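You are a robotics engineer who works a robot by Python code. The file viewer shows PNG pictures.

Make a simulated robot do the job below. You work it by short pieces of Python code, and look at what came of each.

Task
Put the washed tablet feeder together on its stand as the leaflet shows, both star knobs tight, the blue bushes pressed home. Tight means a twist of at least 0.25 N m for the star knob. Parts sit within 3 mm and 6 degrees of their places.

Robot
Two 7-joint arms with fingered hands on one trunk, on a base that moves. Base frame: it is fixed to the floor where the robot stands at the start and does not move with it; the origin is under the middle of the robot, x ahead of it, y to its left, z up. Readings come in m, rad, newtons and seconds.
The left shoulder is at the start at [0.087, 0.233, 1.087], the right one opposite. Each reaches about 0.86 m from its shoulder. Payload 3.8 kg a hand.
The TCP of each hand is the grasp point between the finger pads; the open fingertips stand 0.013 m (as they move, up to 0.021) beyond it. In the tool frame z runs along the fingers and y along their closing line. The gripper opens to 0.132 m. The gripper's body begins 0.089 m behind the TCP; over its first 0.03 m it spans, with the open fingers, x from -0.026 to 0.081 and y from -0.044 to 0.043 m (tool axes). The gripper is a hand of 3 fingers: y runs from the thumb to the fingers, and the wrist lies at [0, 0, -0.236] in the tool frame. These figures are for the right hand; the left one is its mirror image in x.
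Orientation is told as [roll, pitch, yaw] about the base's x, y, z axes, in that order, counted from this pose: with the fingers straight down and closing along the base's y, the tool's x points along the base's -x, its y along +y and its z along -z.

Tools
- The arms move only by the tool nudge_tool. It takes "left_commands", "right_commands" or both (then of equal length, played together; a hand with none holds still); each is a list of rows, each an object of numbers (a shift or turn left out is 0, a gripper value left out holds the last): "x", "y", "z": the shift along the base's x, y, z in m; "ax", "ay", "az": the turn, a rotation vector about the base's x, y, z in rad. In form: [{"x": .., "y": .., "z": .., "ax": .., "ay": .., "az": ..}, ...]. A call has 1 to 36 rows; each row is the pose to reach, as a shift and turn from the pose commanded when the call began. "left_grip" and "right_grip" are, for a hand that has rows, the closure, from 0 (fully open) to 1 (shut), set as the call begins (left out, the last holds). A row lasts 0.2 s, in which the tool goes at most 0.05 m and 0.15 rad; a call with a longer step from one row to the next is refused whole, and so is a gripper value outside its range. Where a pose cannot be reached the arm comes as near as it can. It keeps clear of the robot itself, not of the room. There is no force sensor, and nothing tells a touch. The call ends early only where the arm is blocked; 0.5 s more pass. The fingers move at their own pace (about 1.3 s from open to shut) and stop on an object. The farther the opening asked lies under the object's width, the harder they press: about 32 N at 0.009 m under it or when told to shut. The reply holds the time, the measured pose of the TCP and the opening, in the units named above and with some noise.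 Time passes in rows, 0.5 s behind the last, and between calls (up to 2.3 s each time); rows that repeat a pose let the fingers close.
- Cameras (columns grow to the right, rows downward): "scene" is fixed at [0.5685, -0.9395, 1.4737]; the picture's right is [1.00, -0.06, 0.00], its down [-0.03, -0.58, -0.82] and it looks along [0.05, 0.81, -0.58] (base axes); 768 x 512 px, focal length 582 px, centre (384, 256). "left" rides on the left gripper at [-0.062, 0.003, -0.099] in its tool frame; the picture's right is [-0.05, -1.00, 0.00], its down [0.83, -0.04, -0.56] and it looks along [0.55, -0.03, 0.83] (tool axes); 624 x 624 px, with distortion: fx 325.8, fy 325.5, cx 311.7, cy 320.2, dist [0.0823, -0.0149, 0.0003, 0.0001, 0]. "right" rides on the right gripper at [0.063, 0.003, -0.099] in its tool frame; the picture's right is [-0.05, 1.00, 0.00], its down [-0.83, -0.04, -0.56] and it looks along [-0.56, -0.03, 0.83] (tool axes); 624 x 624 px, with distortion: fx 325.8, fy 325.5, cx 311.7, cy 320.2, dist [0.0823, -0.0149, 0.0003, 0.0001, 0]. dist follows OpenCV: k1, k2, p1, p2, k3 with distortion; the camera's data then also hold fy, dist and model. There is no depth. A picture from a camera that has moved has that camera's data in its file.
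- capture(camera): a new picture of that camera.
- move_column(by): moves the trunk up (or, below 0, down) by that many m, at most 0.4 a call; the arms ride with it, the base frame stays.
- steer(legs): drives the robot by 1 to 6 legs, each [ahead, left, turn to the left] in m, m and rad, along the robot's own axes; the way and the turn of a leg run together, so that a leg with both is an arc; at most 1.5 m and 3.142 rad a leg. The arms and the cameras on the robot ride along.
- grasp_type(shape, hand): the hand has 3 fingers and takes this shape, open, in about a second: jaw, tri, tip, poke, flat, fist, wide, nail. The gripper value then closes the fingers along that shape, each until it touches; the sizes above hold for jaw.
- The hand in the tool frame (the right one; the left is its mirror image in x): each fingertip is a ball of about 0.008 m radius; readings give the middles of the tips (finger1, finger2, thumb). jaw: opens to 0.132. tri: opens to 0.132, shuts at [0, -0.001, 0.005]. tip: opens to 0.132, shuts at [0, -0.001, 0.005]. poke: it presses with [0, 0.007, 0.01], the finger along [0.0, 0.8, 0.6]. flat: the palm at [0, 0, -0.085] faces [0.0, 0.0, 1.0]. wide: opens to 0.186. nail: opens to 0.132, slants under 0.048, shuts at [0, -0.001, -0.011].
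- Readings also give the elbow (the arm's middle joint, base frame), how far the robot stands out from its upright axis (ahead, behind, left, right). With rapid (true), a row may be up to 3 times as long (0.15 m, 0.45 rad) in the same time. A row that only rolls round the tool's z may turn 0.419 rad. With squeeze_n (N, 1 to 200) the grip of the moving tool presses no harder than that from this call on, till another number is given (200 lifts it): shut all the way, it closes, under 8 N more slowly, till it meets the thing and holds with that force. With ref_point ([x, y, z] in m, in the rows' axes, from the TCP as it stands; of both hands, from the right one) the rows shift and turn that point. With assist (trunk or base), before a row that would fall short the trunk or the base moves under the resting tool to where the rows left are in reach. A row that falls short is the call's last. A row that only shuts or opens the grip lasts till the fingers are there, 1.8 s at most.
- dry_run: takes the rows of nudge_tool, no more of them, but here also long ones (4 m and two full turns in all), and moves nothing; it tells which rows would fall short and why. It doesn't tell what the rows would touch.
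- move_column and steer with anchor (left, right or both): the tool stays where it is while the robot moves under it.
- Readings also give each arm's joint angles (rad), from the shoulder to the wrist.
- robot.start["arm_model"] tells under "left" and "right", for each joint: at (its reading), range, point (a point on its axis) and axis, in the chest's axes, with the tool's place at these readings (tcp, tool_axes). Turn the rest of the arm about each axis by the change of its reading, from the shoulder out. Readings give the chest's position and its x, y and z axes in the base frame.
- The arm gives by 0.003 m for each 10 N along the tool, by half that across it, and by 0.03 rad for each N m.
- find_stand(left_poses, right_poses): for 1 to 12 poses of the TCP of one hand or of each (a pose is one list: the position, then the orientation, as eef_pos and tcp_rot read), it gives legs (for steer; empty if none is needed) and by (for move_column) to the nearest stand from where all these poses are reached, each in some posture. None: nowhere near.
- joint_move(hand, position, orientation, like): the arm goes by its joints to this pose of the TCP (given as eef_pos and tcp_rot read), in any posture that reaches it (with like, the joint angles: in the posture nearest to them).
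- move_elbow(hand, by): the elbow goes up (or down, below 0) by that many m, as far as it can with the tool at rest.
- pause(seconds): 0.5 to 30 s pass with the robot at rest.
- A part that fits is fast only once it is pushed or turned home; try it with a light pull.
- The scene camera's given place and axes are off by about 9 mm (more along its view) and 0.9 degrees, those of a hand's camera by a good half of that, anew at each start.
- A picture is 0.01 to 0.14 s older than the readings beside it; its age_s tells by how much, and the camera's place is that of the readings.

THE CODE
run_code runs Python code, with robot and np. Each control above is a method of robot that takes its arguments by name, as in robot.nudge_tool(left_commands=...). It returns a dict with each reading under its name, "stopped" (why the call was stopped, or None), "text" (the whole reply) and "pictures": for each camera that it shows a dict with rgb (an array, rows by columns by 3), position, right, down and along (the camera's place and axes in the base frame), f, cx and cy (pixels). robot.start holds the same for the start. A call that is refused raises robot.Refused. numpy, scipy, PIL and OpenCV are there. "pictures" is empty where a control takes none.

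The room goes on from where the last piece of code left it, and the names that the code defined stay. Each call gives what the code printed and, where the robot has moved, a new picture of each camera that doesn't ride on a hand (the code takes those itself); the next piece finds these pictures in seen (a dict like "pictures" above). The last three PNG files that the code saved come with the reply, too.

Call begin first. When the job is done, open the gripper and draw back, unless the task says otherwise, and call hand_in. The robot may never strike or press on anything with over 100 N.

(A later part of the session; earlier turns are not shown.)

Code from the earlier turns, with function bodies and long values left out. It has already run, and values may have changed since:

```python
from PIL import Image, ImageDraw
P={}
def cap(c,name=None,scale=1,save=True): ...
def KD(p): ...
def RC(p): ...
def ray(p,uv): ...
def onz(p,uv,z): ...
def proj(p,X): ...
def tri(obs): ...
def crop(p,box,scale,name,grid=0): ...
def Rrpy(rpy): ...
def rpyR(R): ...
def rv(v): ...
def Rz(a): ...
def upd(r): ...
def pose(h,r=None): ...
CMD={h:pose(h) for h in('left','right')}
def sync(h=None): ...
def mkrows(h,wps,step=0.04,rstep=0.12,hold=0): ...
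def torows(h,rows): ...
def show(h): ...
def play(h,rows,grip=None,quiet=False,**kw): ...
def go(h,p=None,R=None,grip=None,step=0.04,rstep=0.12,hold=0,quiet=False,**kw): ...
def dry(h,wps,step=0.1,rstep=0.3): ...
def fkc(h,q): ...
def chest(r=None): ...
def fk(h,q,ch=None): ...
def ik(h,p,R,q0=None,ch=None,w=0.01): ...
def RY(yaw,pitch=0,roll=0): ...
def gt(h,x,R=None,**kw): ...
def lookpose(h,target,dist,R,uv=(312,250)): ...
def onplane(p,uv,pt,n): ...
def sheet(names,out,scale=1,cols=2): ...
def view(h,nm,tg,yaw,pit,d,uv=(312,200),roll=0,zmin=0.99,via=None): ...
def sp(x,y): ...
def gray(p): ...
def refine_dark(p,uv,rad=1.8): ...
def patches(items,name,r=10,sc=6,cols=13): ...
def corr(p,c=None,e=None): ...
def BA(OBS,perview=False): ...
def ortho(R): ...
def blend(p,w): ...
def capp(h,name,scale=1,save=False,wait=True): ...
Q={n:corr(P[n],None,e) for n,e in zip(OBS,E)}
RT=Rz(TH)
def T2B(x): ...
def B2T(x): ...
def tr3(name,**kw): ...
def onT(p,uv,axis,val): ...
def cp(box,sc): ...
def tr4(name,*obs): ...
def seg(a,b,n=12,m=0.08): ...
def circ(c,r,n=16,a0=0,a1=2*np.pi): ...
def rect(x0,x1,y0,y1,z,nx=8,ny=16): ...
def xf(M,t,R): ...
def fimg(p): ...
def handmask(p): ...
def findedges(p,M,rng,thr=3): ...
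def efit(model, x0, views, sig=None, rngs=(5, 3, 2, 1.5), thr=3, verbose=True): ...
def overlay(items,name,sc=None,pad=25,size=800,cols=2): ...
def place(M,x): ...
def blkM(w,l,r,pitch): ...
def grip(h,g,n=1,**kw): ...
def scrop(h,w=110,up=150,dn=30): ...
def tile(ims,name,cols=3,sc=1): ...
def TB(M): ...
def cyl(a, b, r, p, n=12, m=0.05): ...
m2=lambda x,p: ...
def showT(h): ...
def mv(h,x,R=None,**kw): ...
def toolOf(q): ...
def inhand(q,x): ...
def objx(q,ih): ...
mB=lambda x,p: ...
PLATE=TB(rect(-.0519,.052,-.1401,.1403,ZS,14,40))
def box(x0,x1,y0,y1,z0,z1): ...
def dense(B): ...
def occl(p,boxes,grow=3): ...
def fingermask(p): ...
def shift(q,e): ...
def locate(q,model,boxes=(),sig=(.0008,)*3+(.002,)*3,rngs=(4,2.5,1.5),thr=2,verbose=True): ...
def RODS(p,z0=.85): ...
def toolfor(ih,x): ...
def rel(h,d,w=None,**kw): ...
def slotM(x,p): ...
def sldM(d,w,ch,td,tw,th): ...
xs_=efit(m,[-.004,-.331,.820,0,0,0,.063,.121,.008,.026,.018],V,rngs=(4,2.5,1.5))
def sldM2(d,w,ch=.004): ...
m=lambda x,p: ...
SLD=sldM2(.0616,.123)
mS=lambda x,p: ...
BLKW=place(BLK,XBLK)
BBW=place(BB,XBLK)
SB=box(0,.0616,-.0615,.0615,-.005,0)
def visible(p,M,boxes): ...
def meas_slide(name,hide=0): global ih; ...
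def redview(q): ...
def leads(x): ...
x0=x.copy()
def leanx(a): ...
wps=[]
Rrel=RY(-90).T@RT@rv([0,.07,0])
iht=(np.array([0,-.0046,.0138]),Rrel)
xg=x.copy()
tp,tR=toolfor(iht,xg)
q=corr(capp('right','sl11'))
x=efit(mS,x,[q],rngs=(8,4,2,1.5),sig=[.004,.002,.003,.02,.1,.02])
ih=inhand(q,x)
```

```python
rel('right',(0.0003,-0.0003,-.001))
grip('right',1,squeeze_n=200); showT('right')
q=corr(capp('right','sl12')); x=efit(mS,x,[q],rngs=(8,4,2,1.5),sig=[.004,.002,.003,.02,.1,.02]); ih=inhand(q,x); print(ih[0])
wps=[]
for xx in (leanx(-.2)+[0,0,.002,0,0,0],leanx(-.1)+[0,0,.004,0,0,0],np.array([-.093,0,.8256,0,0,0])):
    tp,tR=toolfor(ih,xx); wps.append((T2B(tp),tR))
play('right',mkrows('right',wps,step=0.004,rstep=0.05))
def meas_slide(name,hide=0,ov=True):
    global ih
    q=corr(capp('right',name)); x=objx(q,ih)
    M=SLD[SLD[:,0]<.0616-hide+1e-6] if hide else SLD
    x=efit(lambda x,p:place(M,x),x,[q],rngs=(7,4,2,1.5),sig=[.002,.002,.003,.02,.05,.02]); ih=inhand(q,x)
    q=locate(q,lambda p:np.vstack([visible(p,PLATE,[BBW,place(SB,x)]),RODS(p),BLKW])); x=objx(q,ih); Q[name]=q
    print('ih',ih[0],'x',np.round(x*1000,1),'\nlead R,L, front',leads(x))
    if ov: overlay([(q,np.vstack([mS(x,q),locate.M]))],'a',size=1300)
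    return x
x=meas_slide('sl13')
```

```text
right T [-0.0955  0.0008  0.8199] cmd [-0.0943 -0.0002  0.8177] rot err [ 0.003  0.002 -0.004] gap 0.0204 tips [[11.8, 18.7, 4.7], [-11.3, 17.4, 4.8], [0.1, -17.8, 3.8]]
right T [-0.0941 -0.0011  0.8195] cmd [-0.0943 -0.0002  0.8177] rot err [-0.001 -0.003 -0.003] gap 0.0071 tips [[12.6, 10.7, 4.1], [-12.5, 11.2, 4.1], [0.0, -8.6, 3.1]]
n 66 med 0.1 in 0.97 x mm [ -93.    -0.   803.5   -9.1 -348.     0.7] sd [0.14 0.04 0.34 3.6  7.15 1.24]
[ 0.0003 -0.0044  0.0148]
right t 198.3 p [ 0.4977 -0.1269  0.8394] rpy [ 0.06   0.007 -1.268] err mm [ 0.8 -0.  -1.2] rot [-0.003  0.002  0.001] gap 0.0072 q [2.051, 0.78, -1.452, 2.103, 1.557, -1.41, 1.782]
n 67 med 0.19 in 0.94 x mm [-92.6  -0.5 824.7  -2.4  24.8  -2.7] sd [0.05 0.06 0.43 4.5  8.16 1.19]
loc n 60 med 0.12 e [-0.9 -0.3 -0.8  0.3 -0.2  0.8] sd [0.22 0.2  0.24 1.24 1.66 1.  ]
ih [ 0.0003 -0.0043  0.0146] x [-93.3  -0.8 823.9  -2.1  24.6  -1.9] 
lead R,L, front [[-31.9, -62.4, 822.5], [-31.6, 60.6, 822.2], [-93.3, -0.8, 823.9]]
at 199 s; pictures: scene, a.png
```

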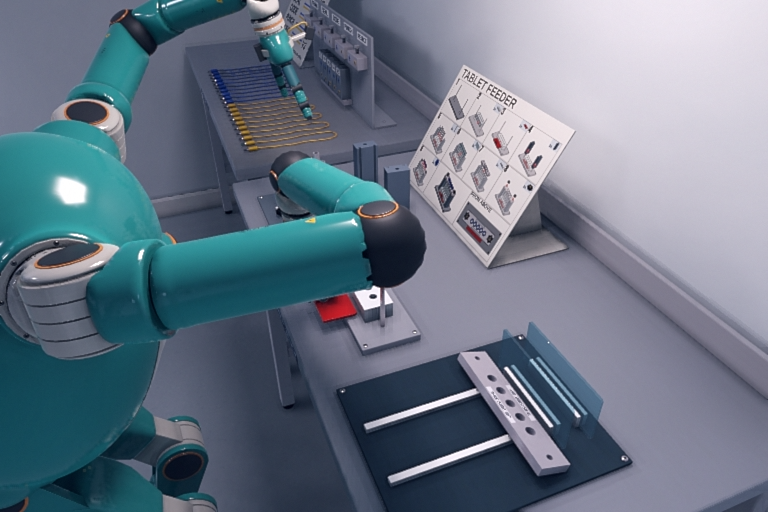

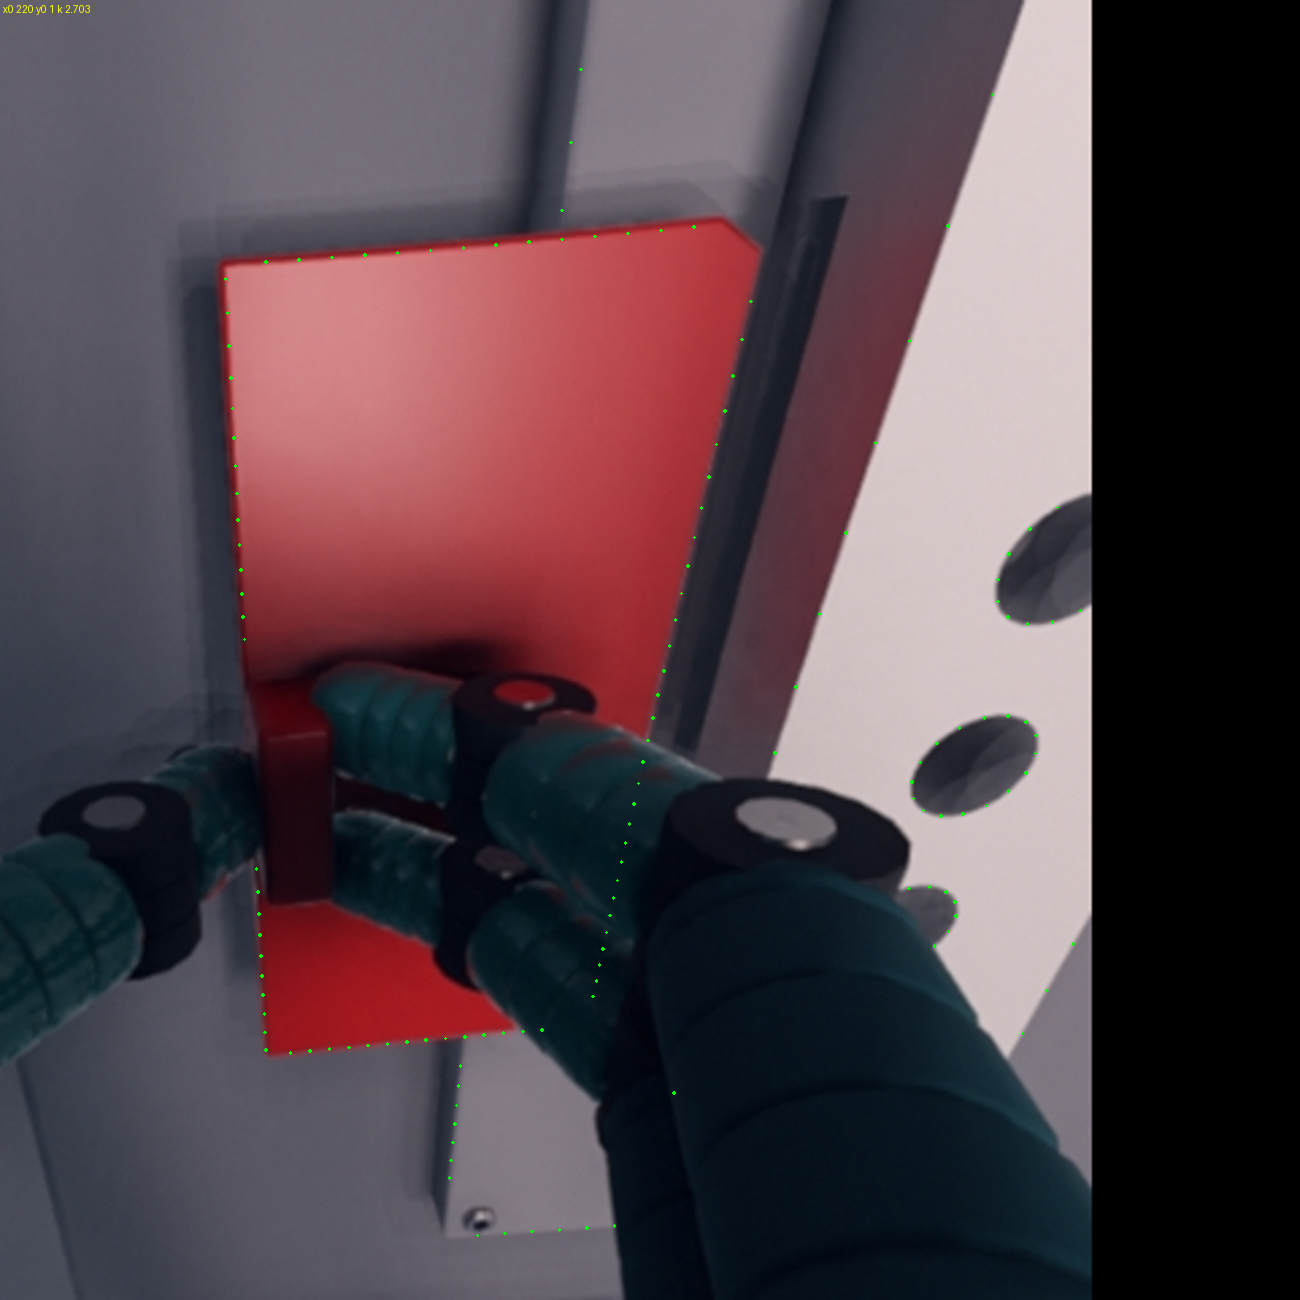

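```python
def redview(q):
    q2=dict(q); f=fimg(q); r=f[0]-f[1]; q2['_m']=handmask(q); q2['_f']=np.stack([r,r,r]); return q2
m=lambda x,p: place(sldM2(x[6],x[7]),x)
for n in('sl1','sl2','sl3','sl4'):
    xx=efit(m,np.r_[xs_[:2],.8195,0,0,.004,.061,.122],[redview(corr(P[n]))],sig=[.003,.003,.0001,.002,.002,.02,.003,.003],rngs=(6,3,1.5))
SLD=sldM2(.0616,.123)
for n in('sl8','sl10','sl13'):
    q=Q.get(n) or corr(P[n]); x0={'sl8':np.array([-93.8,.3,820,0,33,-4])/1e3,'sl10':np.array([-93.4,.1,804.2,0,-338,2])/1e3,'sl13':x}[n]
    xx=efit(mS,x0,[redview(q)],rngs=(4,2,1.5),sig=[.002,.002,.003,.02,.05,.02]); print(leads(xx))
M=TB(np.vstack([seg((-.0264,-.062,z),(-.0264,.062,z),20,0) for z in(.8133,.8197,.8263)]+[seg((-.0264,.062,.8197),(-.0264,.062,.8263),4,0)]))
crop(q,(440,40,580,200),9,'b',10)
overlay([(q,np.vstack([mS(xx,q),M]))],'a',size=1300)
```

```text
n 82 med 0.06 in 1.0 x mm [  -4.  -330.1  819.5   -0.     0.1    3.2   61.9  123.6] sd [0.08 0.09 0.1  1.87 1.97 1.59 0.15 0.13]
n 66 med 0.11 in 0.95 x mm [  -5.6 -331.4  819.5    0.2   -0.     6.    61.9  123.7] sd [0.06 0.09 0.1  2.01 1.99 1.19 0.1  0.17]
n 65 med 0.09 in 0.97 x mm [  -4.3 -331.4  819.5   -0.2    0.     6.    61.8  123.6] sd [0.04 0.1  0.1  1.96 1.88 0.9  0.1  0.19]
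n 66 med 0.1 in 0.98 x mm [  -4.9 -331.8  819.5   -0.3   -0.1    5.1   61.7  123.4] sd [0.05 0.1  0.1  2.03 1.89 0.98 0.1  0.19]
n 66 med 0.1 in 0.97 x mm [-94.1   0.2 820.7   7.7  28.5   0.7] sd [0.04 0.04 0.33 2.98 6.34 0.93]
[[-32.5, -61.2, 818.4], [-32.5, 61.8, 819.4], [-94.1, 0.2, 820.7]]
n 66 med 0.09 in 1.0 x mm [ -93.8    0.6  805.1    0.7 -335.7    4.8] sd [0.09 0.04 0.25 2.2  5.36 0.95]
[[-35.3, -60.6, 825.4], [-35.9, 62.4, 825.4], [-93.8, 0.6, 805.1]]
n 66 med 0.13 in 0.98 x mm [-93.9  -0.3 825.4   7.2  38.9   3.8] sd [0.05 0.04 0.31 2.93 5.47 0.94]
[[-32.1, -61.6, 822.5], [-32.5, 61.4, 823.4], [-93.9, -0.3, 825.4]]
at 199 s; pictures: b.png, a.png
```

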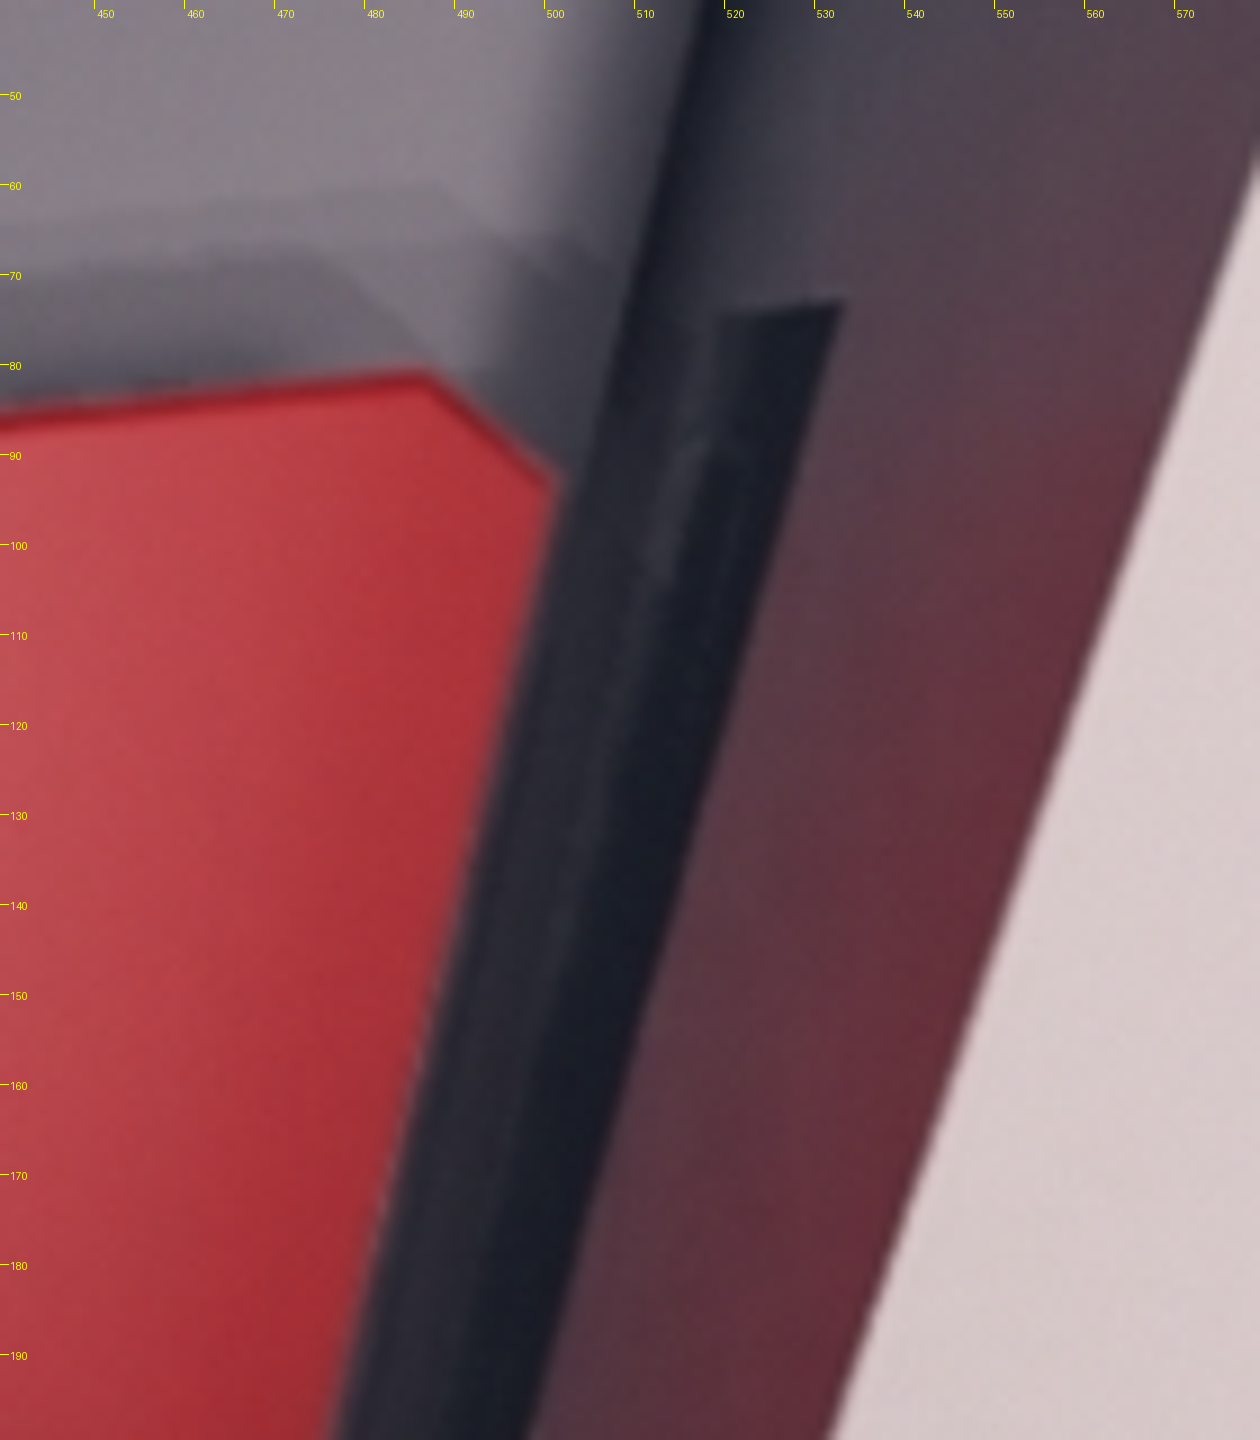

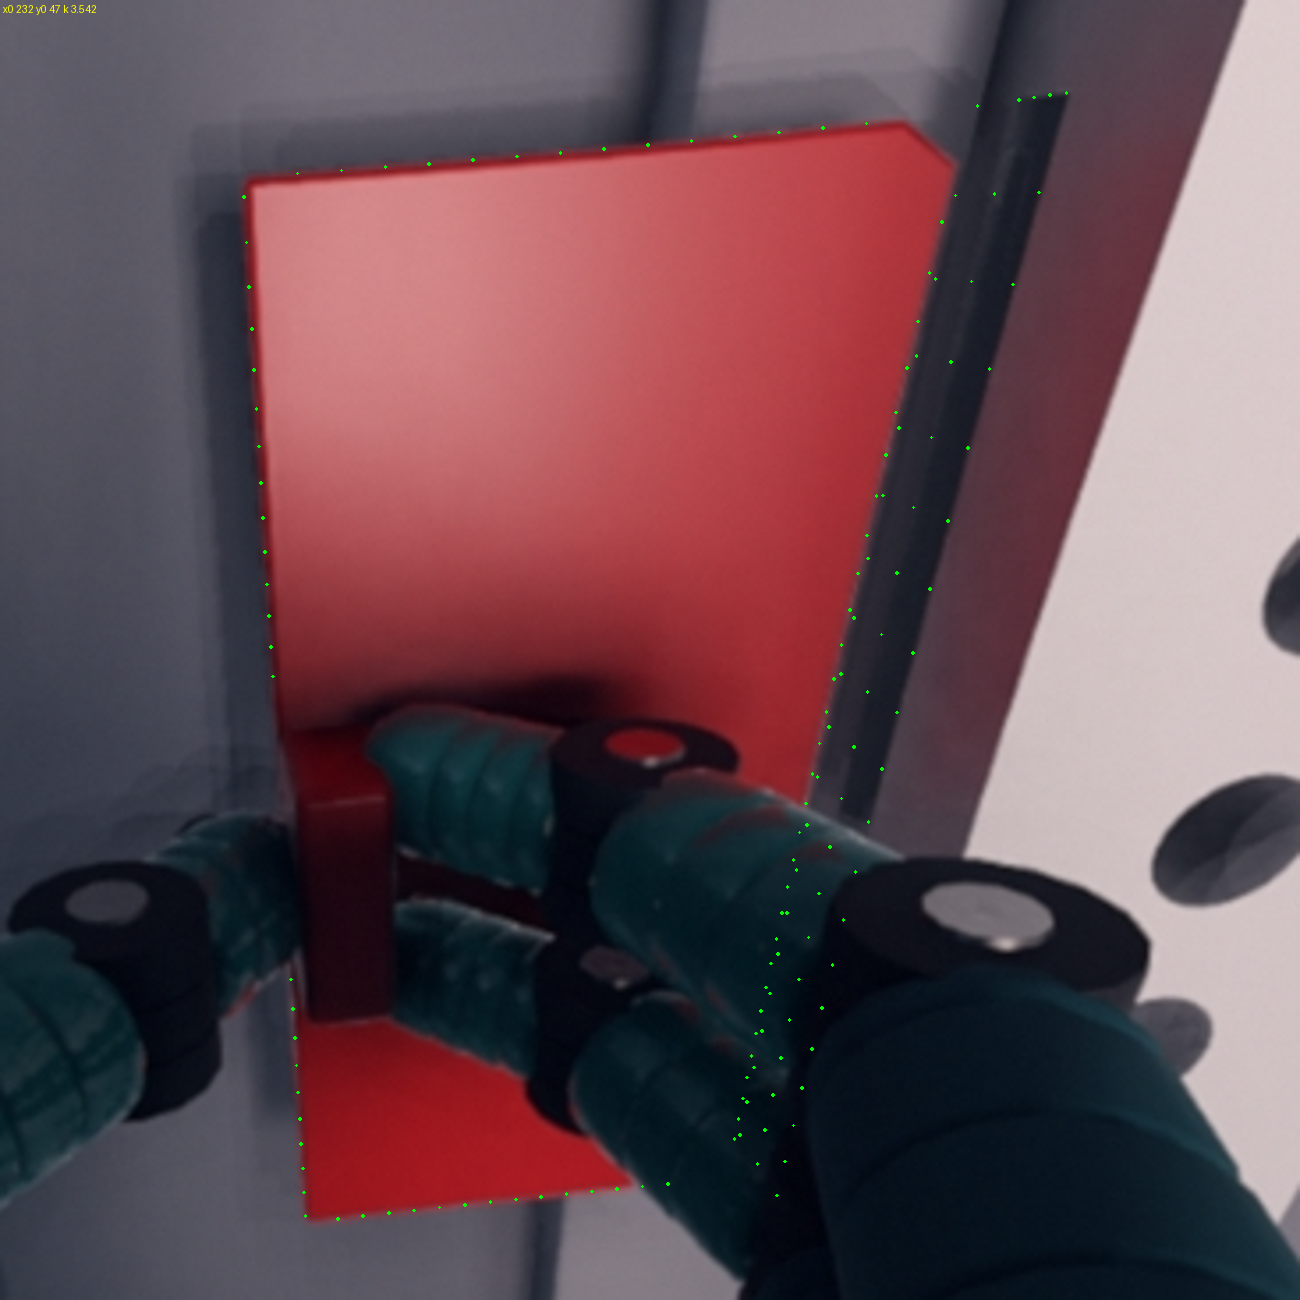

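```python
SLD=sldM2(.0618,.1235)
def meas_slide(name,hide=0,ov=True):
    global ih
    q=corr(capp('right',name)); x=objx(q,ih)
    M=SLD[SLD[:,0]<.0618-hide+1e-6] if hide else SLD
    x=efit(lambda x,p:place(M,x),x,[redview(q)],rngs=(7,4,2,1.5),sig=[.002,.002,.003,.02,.05,.02]); ih=inhand(q,x)
    q=locate(q,lambda p:np.vstack([visible(p,PLATE,[BBW,place(SB,x)]),RODS(p),BLKW])); x=objx(q,ih); Q[name]=q
    print('ih',ih[0],'x',np.round(x*1000,1),'\nlead R,L, front',leads(x))
    if ov: overlay([(q,np.vstack([mS(x,q),locate.M]))],'a',size=1200)
    return x
def correct(h,x,xt,**kw):
    # move so that the held thing goes from measured pose x to xt
    dR=RT@rv(xt[3:6])@rv(x[3:6]).T@RT.T; p0,R=CMD[h]
    return mv(h,B2T(T2B(xt[:3])+dR@(p0-T2B(x[:3]))),dR@R,**kw)
x=efit(mS,xx,[redview(q)],rngs=(4,2,1.5)); ih=inhand(q,x)
correct('right',x,np.array([-.0905,0.0002,.8254,0,0,0.001]),step=0.002,rstep=0.02)
x=meas_slide('sl14')
```

```text
n 66 med 0.12 in 0.98 x mm [-93.8  -0.6 825.    8.2  38.8   4. ] sd [0.05 0.04 0.31 2.9  5.45 0.94]
right T [-0.0874  0.0004  0.8409] cmd [-0.0869  0.0005  0.8412] rot err [-0.005  0.003  0.003] gap 0.0072 tips [[12.0, 11.4, 5.0], [-13.1, 10.9, 4.5], [0.0, -8.6, 3.1]]
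n 67 med 0.1 in 0.97 x mm [-90.2   1.  826.8   0.1  -0.8   2.4] sd [0.05 0.04 0.3  2.76 5.27 0.93]
loc n 70 med 0.11 e [-0.1 -0.4 -1.4  0.2 -0.3  2. ] sd [0.2  0.2  0.23 1.16 1.61 1.07]
ih [ 0.0005 -0.0048  0.0135] x [-90.2   0.6 825.4   0.3  -1.1   4.4] 
lead R,L, front [[-28.3, -60.6, 825.4], [-28.8, 62.4, 825.5], [-90.2, 0.6, 825.4]]
at 200 s; pictures: scene, a.png
```

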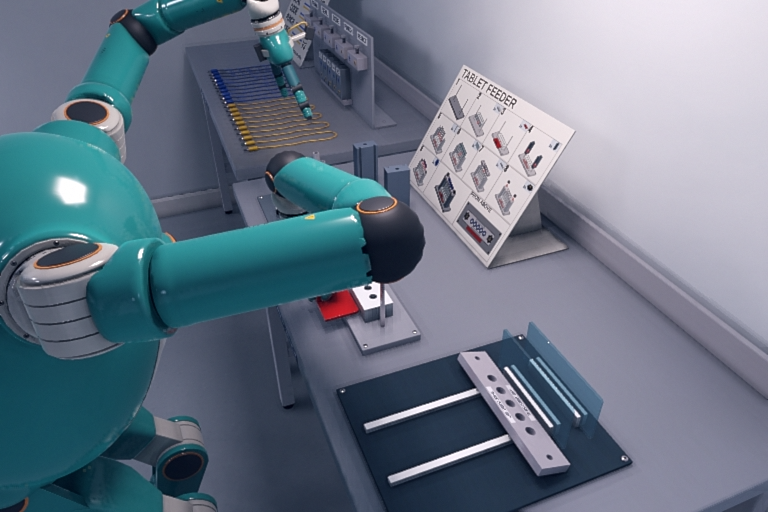

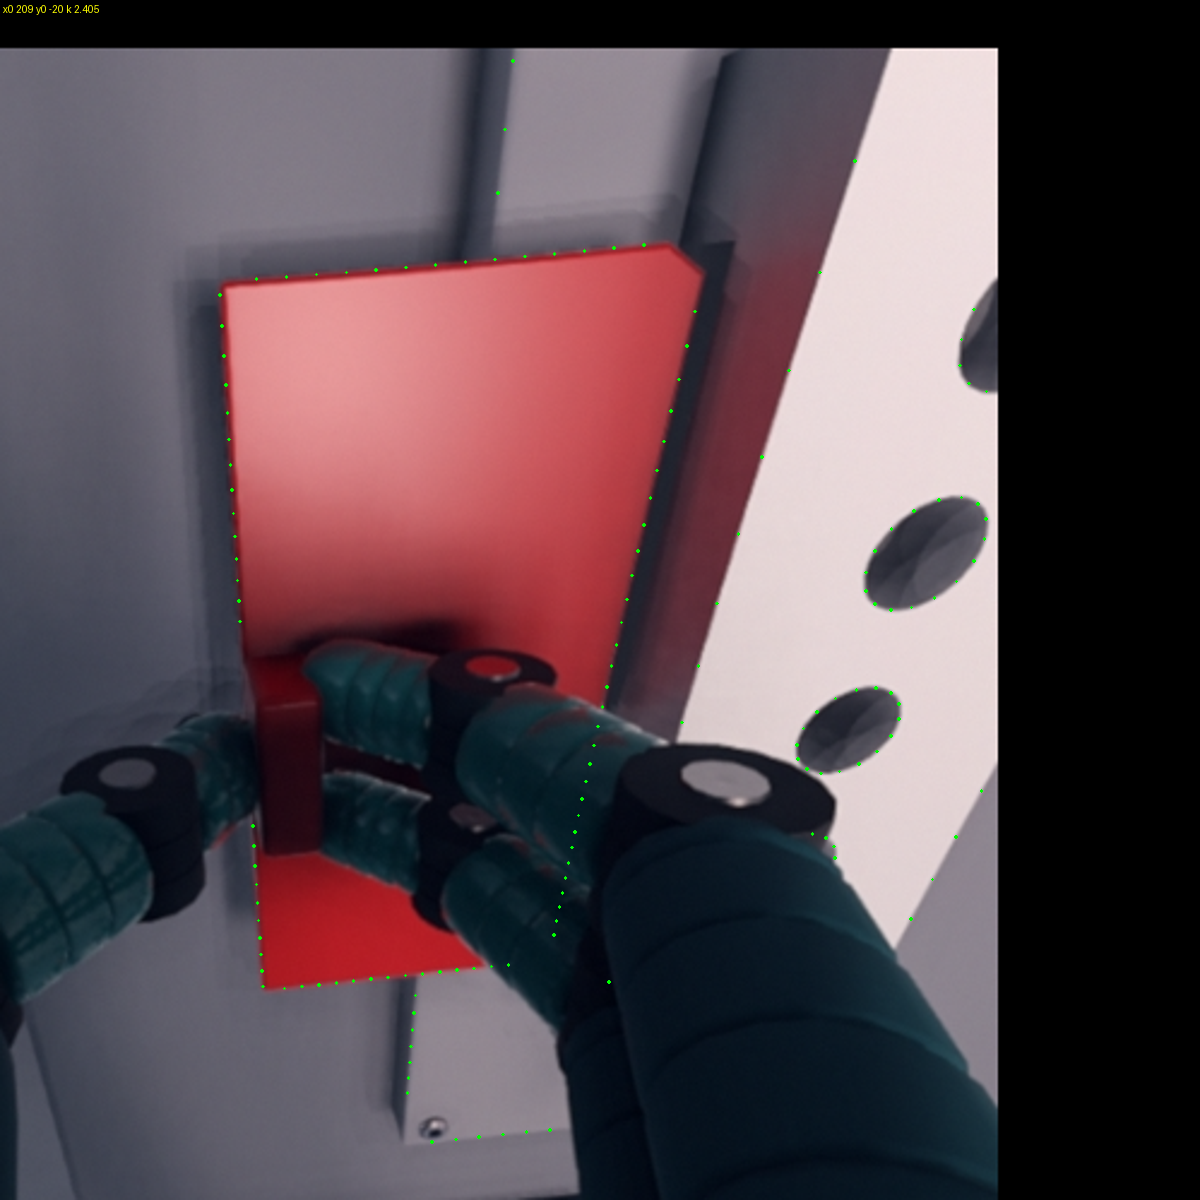

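```python
correct('right',x,np.array([-.0815,0.0001,.8254,0,0,0.001]),step=0.0012,rstep=0.02)
x=meas_slide('sl15',hide=.009)
```

```text
right T [-0.0777 -0.0017  0.8402] cmd [-0.0782 -0.      0.8413] rot err [-0.003  0.003 -0.001] gap 0.0072 tips [[11.9, 11.1, 4.6], [-13.1, 10.9, 4.5], [0.0, -8.6, 3.1]]
n 49 med 0.11 in 0.98 x mm [-81.7  -0.7 825.5 -19.2  17.5  -5.8] sd [ 0.11  0.1   1.4  24.25  6.82  1.76]
loc n 80 med 0.14 e [-0.4 -0.5 -0.8 -0.2  0.5  0.2] sd [0.2  0.16 0.23 1.06 1.65 0.94]
ih [ 0.0006 -0.0049  0.0146] x [-82.2  -1.1 824.8 -19.4  17.9  -5.6] 
lead R,L, front [[-20.9, -63.0, 824.9], [-20.2, 60.0, 822.5], [-82.2, -1.1, 824.8]]
at 203 s; pictures: scene, a.png
```

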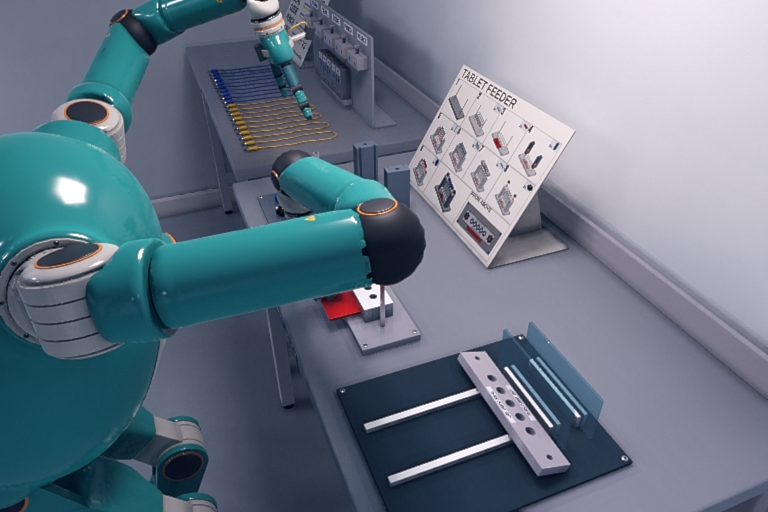

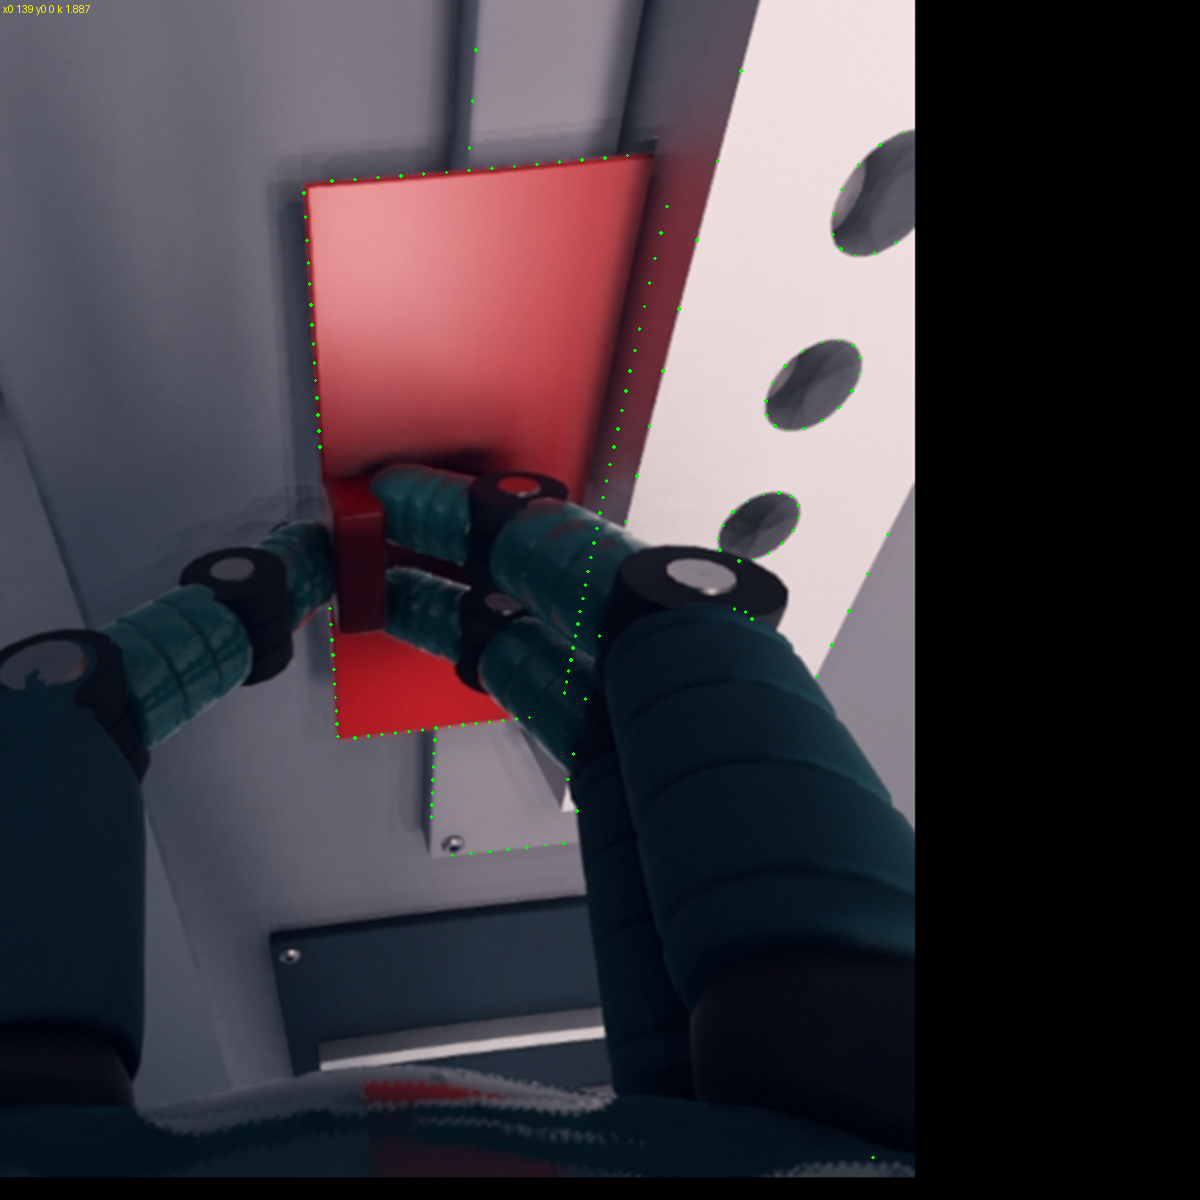

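```python
q=Q['sl15']; pp,RR=toolOf(q)
def intool(q,uv,xval):
    pp,RR=toolOf(q); return RR.T@(onplane(q,uv,pp+RR[:,0]*xval,RR[:,0])-pp)
for nm,xy in dict(dip=(520,486),dipout=(569,495),pip=(701,576),pipout=(787,597),tdip=(232,569),tpip=(40,661)).items(): print(nm,intool(q,(139+xy[0]/1.887,xy[1]/1.887),0.021 if nm[0]!='t' else 0.01))
rel('right',(.011,.0008,0.0002),step=0.002)
x=meas_slide('sl16',hide=.021)
```

```text
dip [ 0.021   0.0277 -0.0126]
dipout [ 0.021   0.0339 -0.0171]
pip [ 0.021   0.0409 -0.0421]
pipout [ 0.021   0.0473 -0.0472]
tdip [ 0.01  -0.02  -0.016]
tpip [ 0.01   -0.0432 -0.0392]
right T [-0.0673  0.001   0.8397] cmd [-0.0672  0.0008  0.8415] rot err [-0.002  0.003 -0.001] gap 0.0072 tips [[11.9, 11.1, 4.6], [-13.1, 10.9, 4.5], [0.0, -8.6, 3.1]]
n 44 med 0.07 in 0.98 x mm [-70.5   1.5 825.  -23.    9.3  -6.6] sd [ 0.08  0.08  1.04 17.95  8.61  1.51]
loc n 85 med 0.17 e [-0.5 -0.7 -1.5 -1.4 -0.5 -0. ] sd [0.19 0.15 0.21 0.99 1.64 0.87]
ih [ 0.0006 -0.0048  0.0148] x [-71.    0.6 823.6 -24.4   8.8  -6.6] 
lead R,L, front [[-9.8, -61.3, 824.6], [-9.0, 61.7, 821.5], [-71.0, 0.6, 823.6]]
at 205 s; pictures: scene, a.png
```

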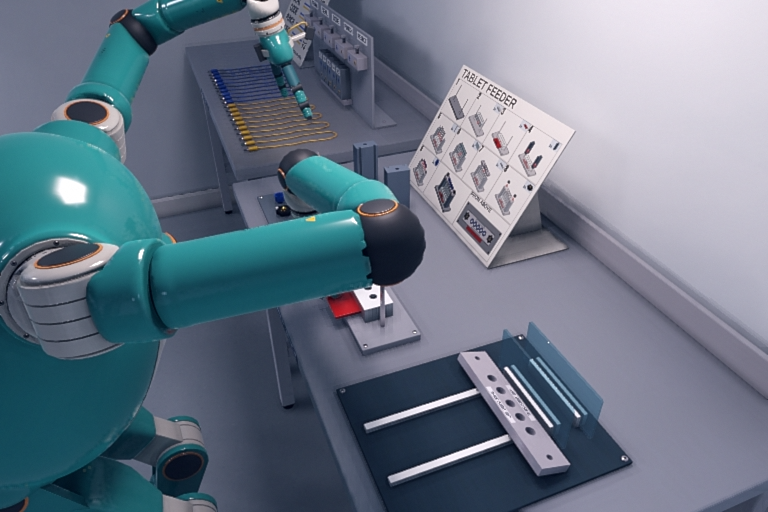

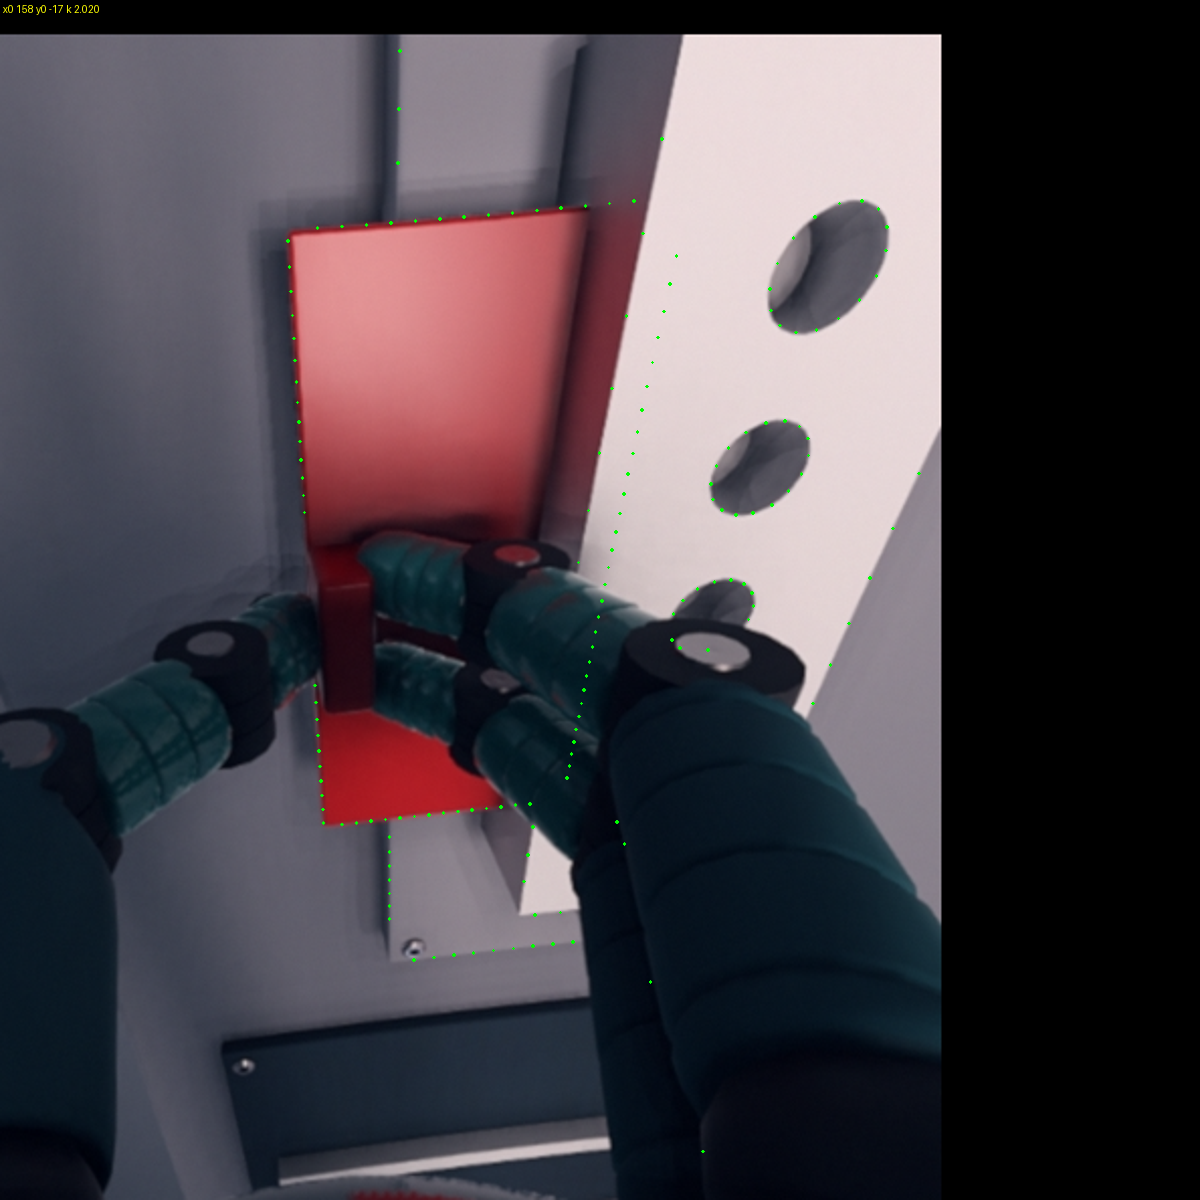

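```python
rel('right',(.004,-.0004,0.0005),step=0.002)
grip('right',0.885); showT('right')
rel('right',(-.001,0,.035),step=0.006)
mv('right',(-0.07,0,0.89),RY(-90),grip=0.0)
q=corr(capp('right','sl17')); q=locate(q,lambda p:np.vstack([visible(p,PLATE,[BBW,place(SB,x)]),RODS(p),BLKW]))
def slide_world(q,x0):
    M=SLD[SLD[:,0]<-.029-x0[0]]
    return efit(lambda x,p:place(M,x),x0,[redview(q)],rngs=(7,4,2,1.5),sig=[.005,.002,.001,.003,.03,.02])
xw=slide_world(q,np.array([-.067,0,.824,0,-.03,0])); overlay([(q,np.vstack([mS(xw,q),locate.M]))],'a',size=1100)
```

```text
right T [-0.0626  0.0004  0.8395] cmd [-0.0632  0.0004  0.842 ] rot err [-0.003  0.003 -0.002] gap 0.0071 tips [[11.9, 11.1, 4.6], [-12.4, 11.4, 5.0], [0.0, -8.6, 3.1]]
right T [-0.0626  0.0002  0.8399] cmd [-0.0632  0.0004  0.842 ] rot err [-0.004  0.    -0.002] gap 0.0136 tips [[12.2, 14.2, 5.1], [-12.1, 14.9, 4.7], [-0.2, -13.4, 3.1]]
right T [-0.0648  0.0013  0.876 ] cmd [-0.0642  0.0004  0.877 ] rot err [-0.002  0.    -0.001] gap 0.0161 tips [[12.2, 15.3, 4.8], [-12.1, 14.9, 4.7], [-0.4, -16.0, 4.3]]
right T [-0.0706  0.0004  0.8901] cmd [-0.07 -0.    0.89] rot err [ 0.005  0.003 -0.002] gap 0.0621 tips [[12.2, 38.7, 5.2], [-11.7, 39.5, 5.2], [-0.1, -39.8, 4.8]]
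loc n 200 med 0.19 e [-0.8 -0.2 -0.5  2.2 -1.1  2.5] sd [0.19 0.26 0.25 1.37 1.22 0.98]
n 42 med 0.1 in 1.0 x mm [-65.9  -0.5 821.1   0.2 -57.    4.9] sd [ 0.06  0.06  0.41  3.02 17.19  1.23]
at 210 s; pictures: scene, a.png
```

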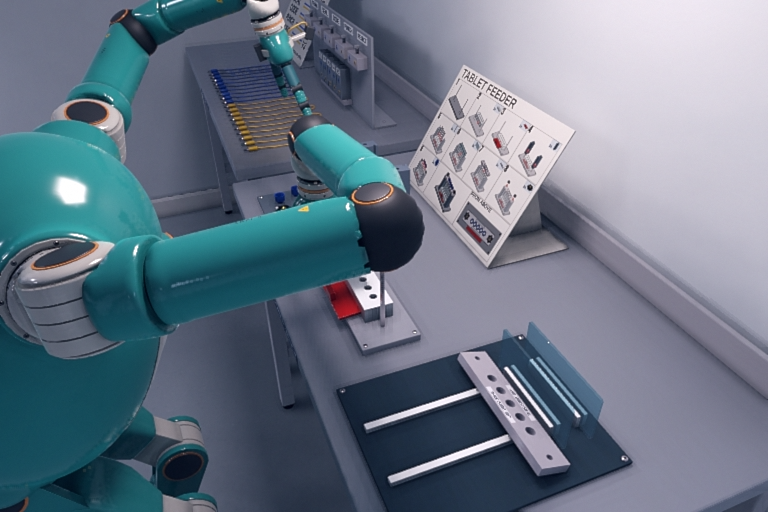

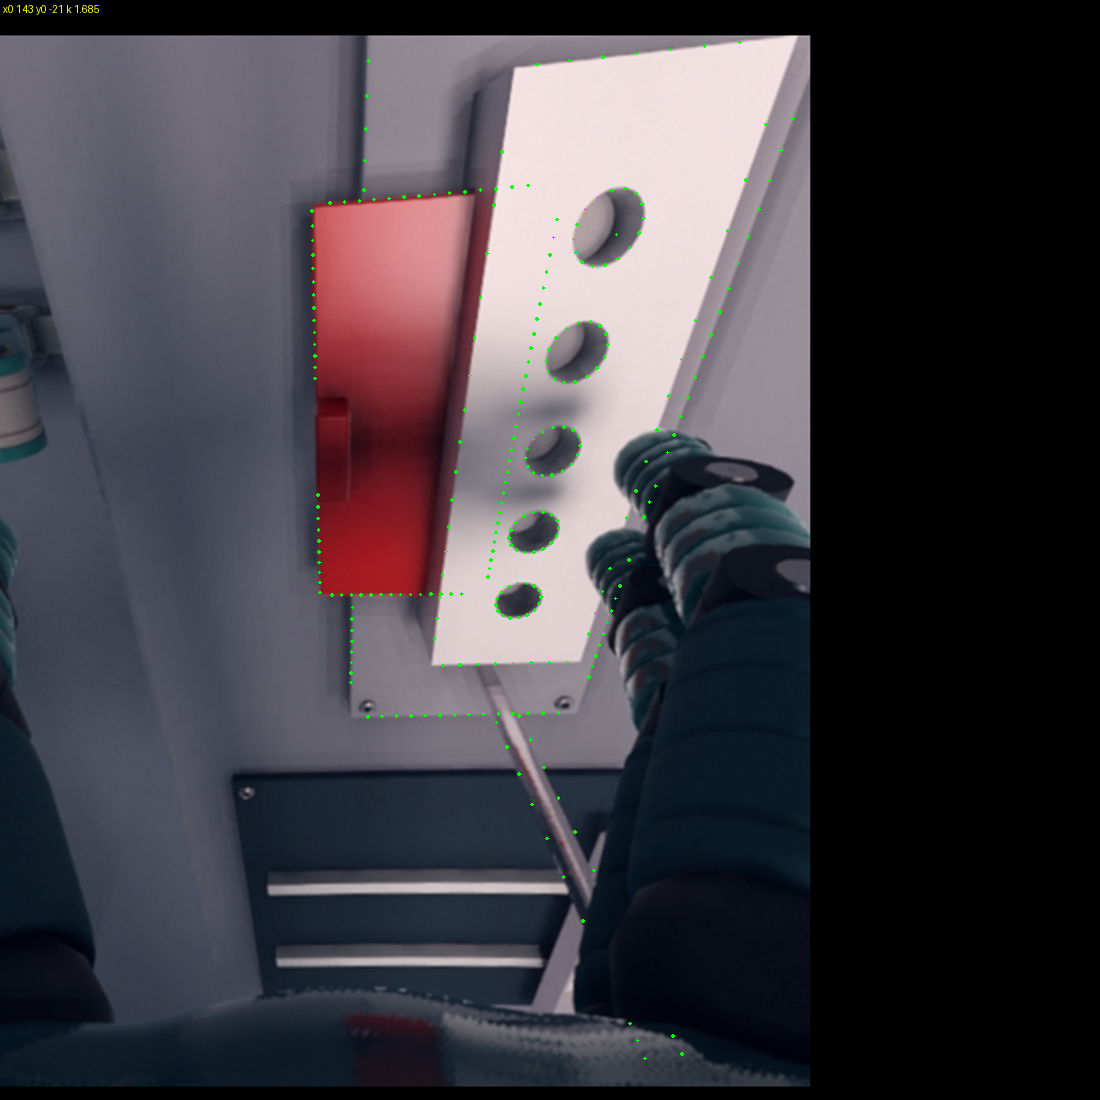

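```python
mv('right',(-0.006,-0.001,0.89),step=0.03); mv('right',(-0.006,-0.001,0.85),step=0.015); mv('right',(-0.006,-0.001,0.8325),step=0.006)
def sw(name,x0):
    q=corr(capp('right',name)); q=locate(q,lambda p:np.vstack([visible(p,PLATE,[BBW,place(SB,x0)]),RODS(p),BLKW]),verbose=False); Q[name]=q
    print('tool',B2T(toolOf(q)[0])); return q,slide_world(q,x0)
mv('right',(0.022,-0.001,0.8335),step=0.003)
q,xw=sw('sl18',np.array([-.046,0,.8245,0,-.01,0]))
overlay([(q,np.vstack([mS(xw,q),locate.M]))],'a',size=1100)
# leaflet: plan view
p=P['leaf1']; crop(p,(125,185,275,255),11,'b',10)
```

```text
right T [-0.0036 -0.003   0.8907] cmd [-0.006 -0.001  0.89 ] rot err [ 0.    -0.    -0.001] gap 0.1311 tips [[12.3, 74.2, 4.8], [-11.7, 74.0, 5.0], [0.1, -76.4, 3.7]]
right T [-0.0059  0.0002  0.8493] cmd [-0.006 -0.001  0.85 ] rot err [-0.    -0.003 -0.002] gap 0.1311 tips [[12.3, 74.2, 4.8], [-11.7, 74.0, 5.0], [0.1, -76.4, 3.7]]
right T [-0.0071 -0.0006  0.8313] cmd [-0.006  -0.001   0.8325] rot err [-0.    -0.003 -0.002] gap 0.1311 tips [[12.3, 74.2, 4.8], [-11.7, 74.0, 5.0], [0.1, -76.4, 3.7]]
right T [ 0.0206 -0.0014  0.8322] cmd [ 0.022  -0.001   0.8335] rot err [ 0.001 -0.001 -0.002] gap 0.1307 tips [[12.3, 74.2, 4.8], [-11.7, 74.0, 5.0], [0.3, -75.4, 4.6]]
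tool [ 0.0217 -0.0019  0.8323]
n 25 med 0.04 in 1.0 x mm [-42.2  -0.9 823.5   0.3  -8.    7.8] sd [ 0.2   0.09  0.36  3.05 30.2   1.85]
at 216 s; pictures: scene, a.png, b.png
```

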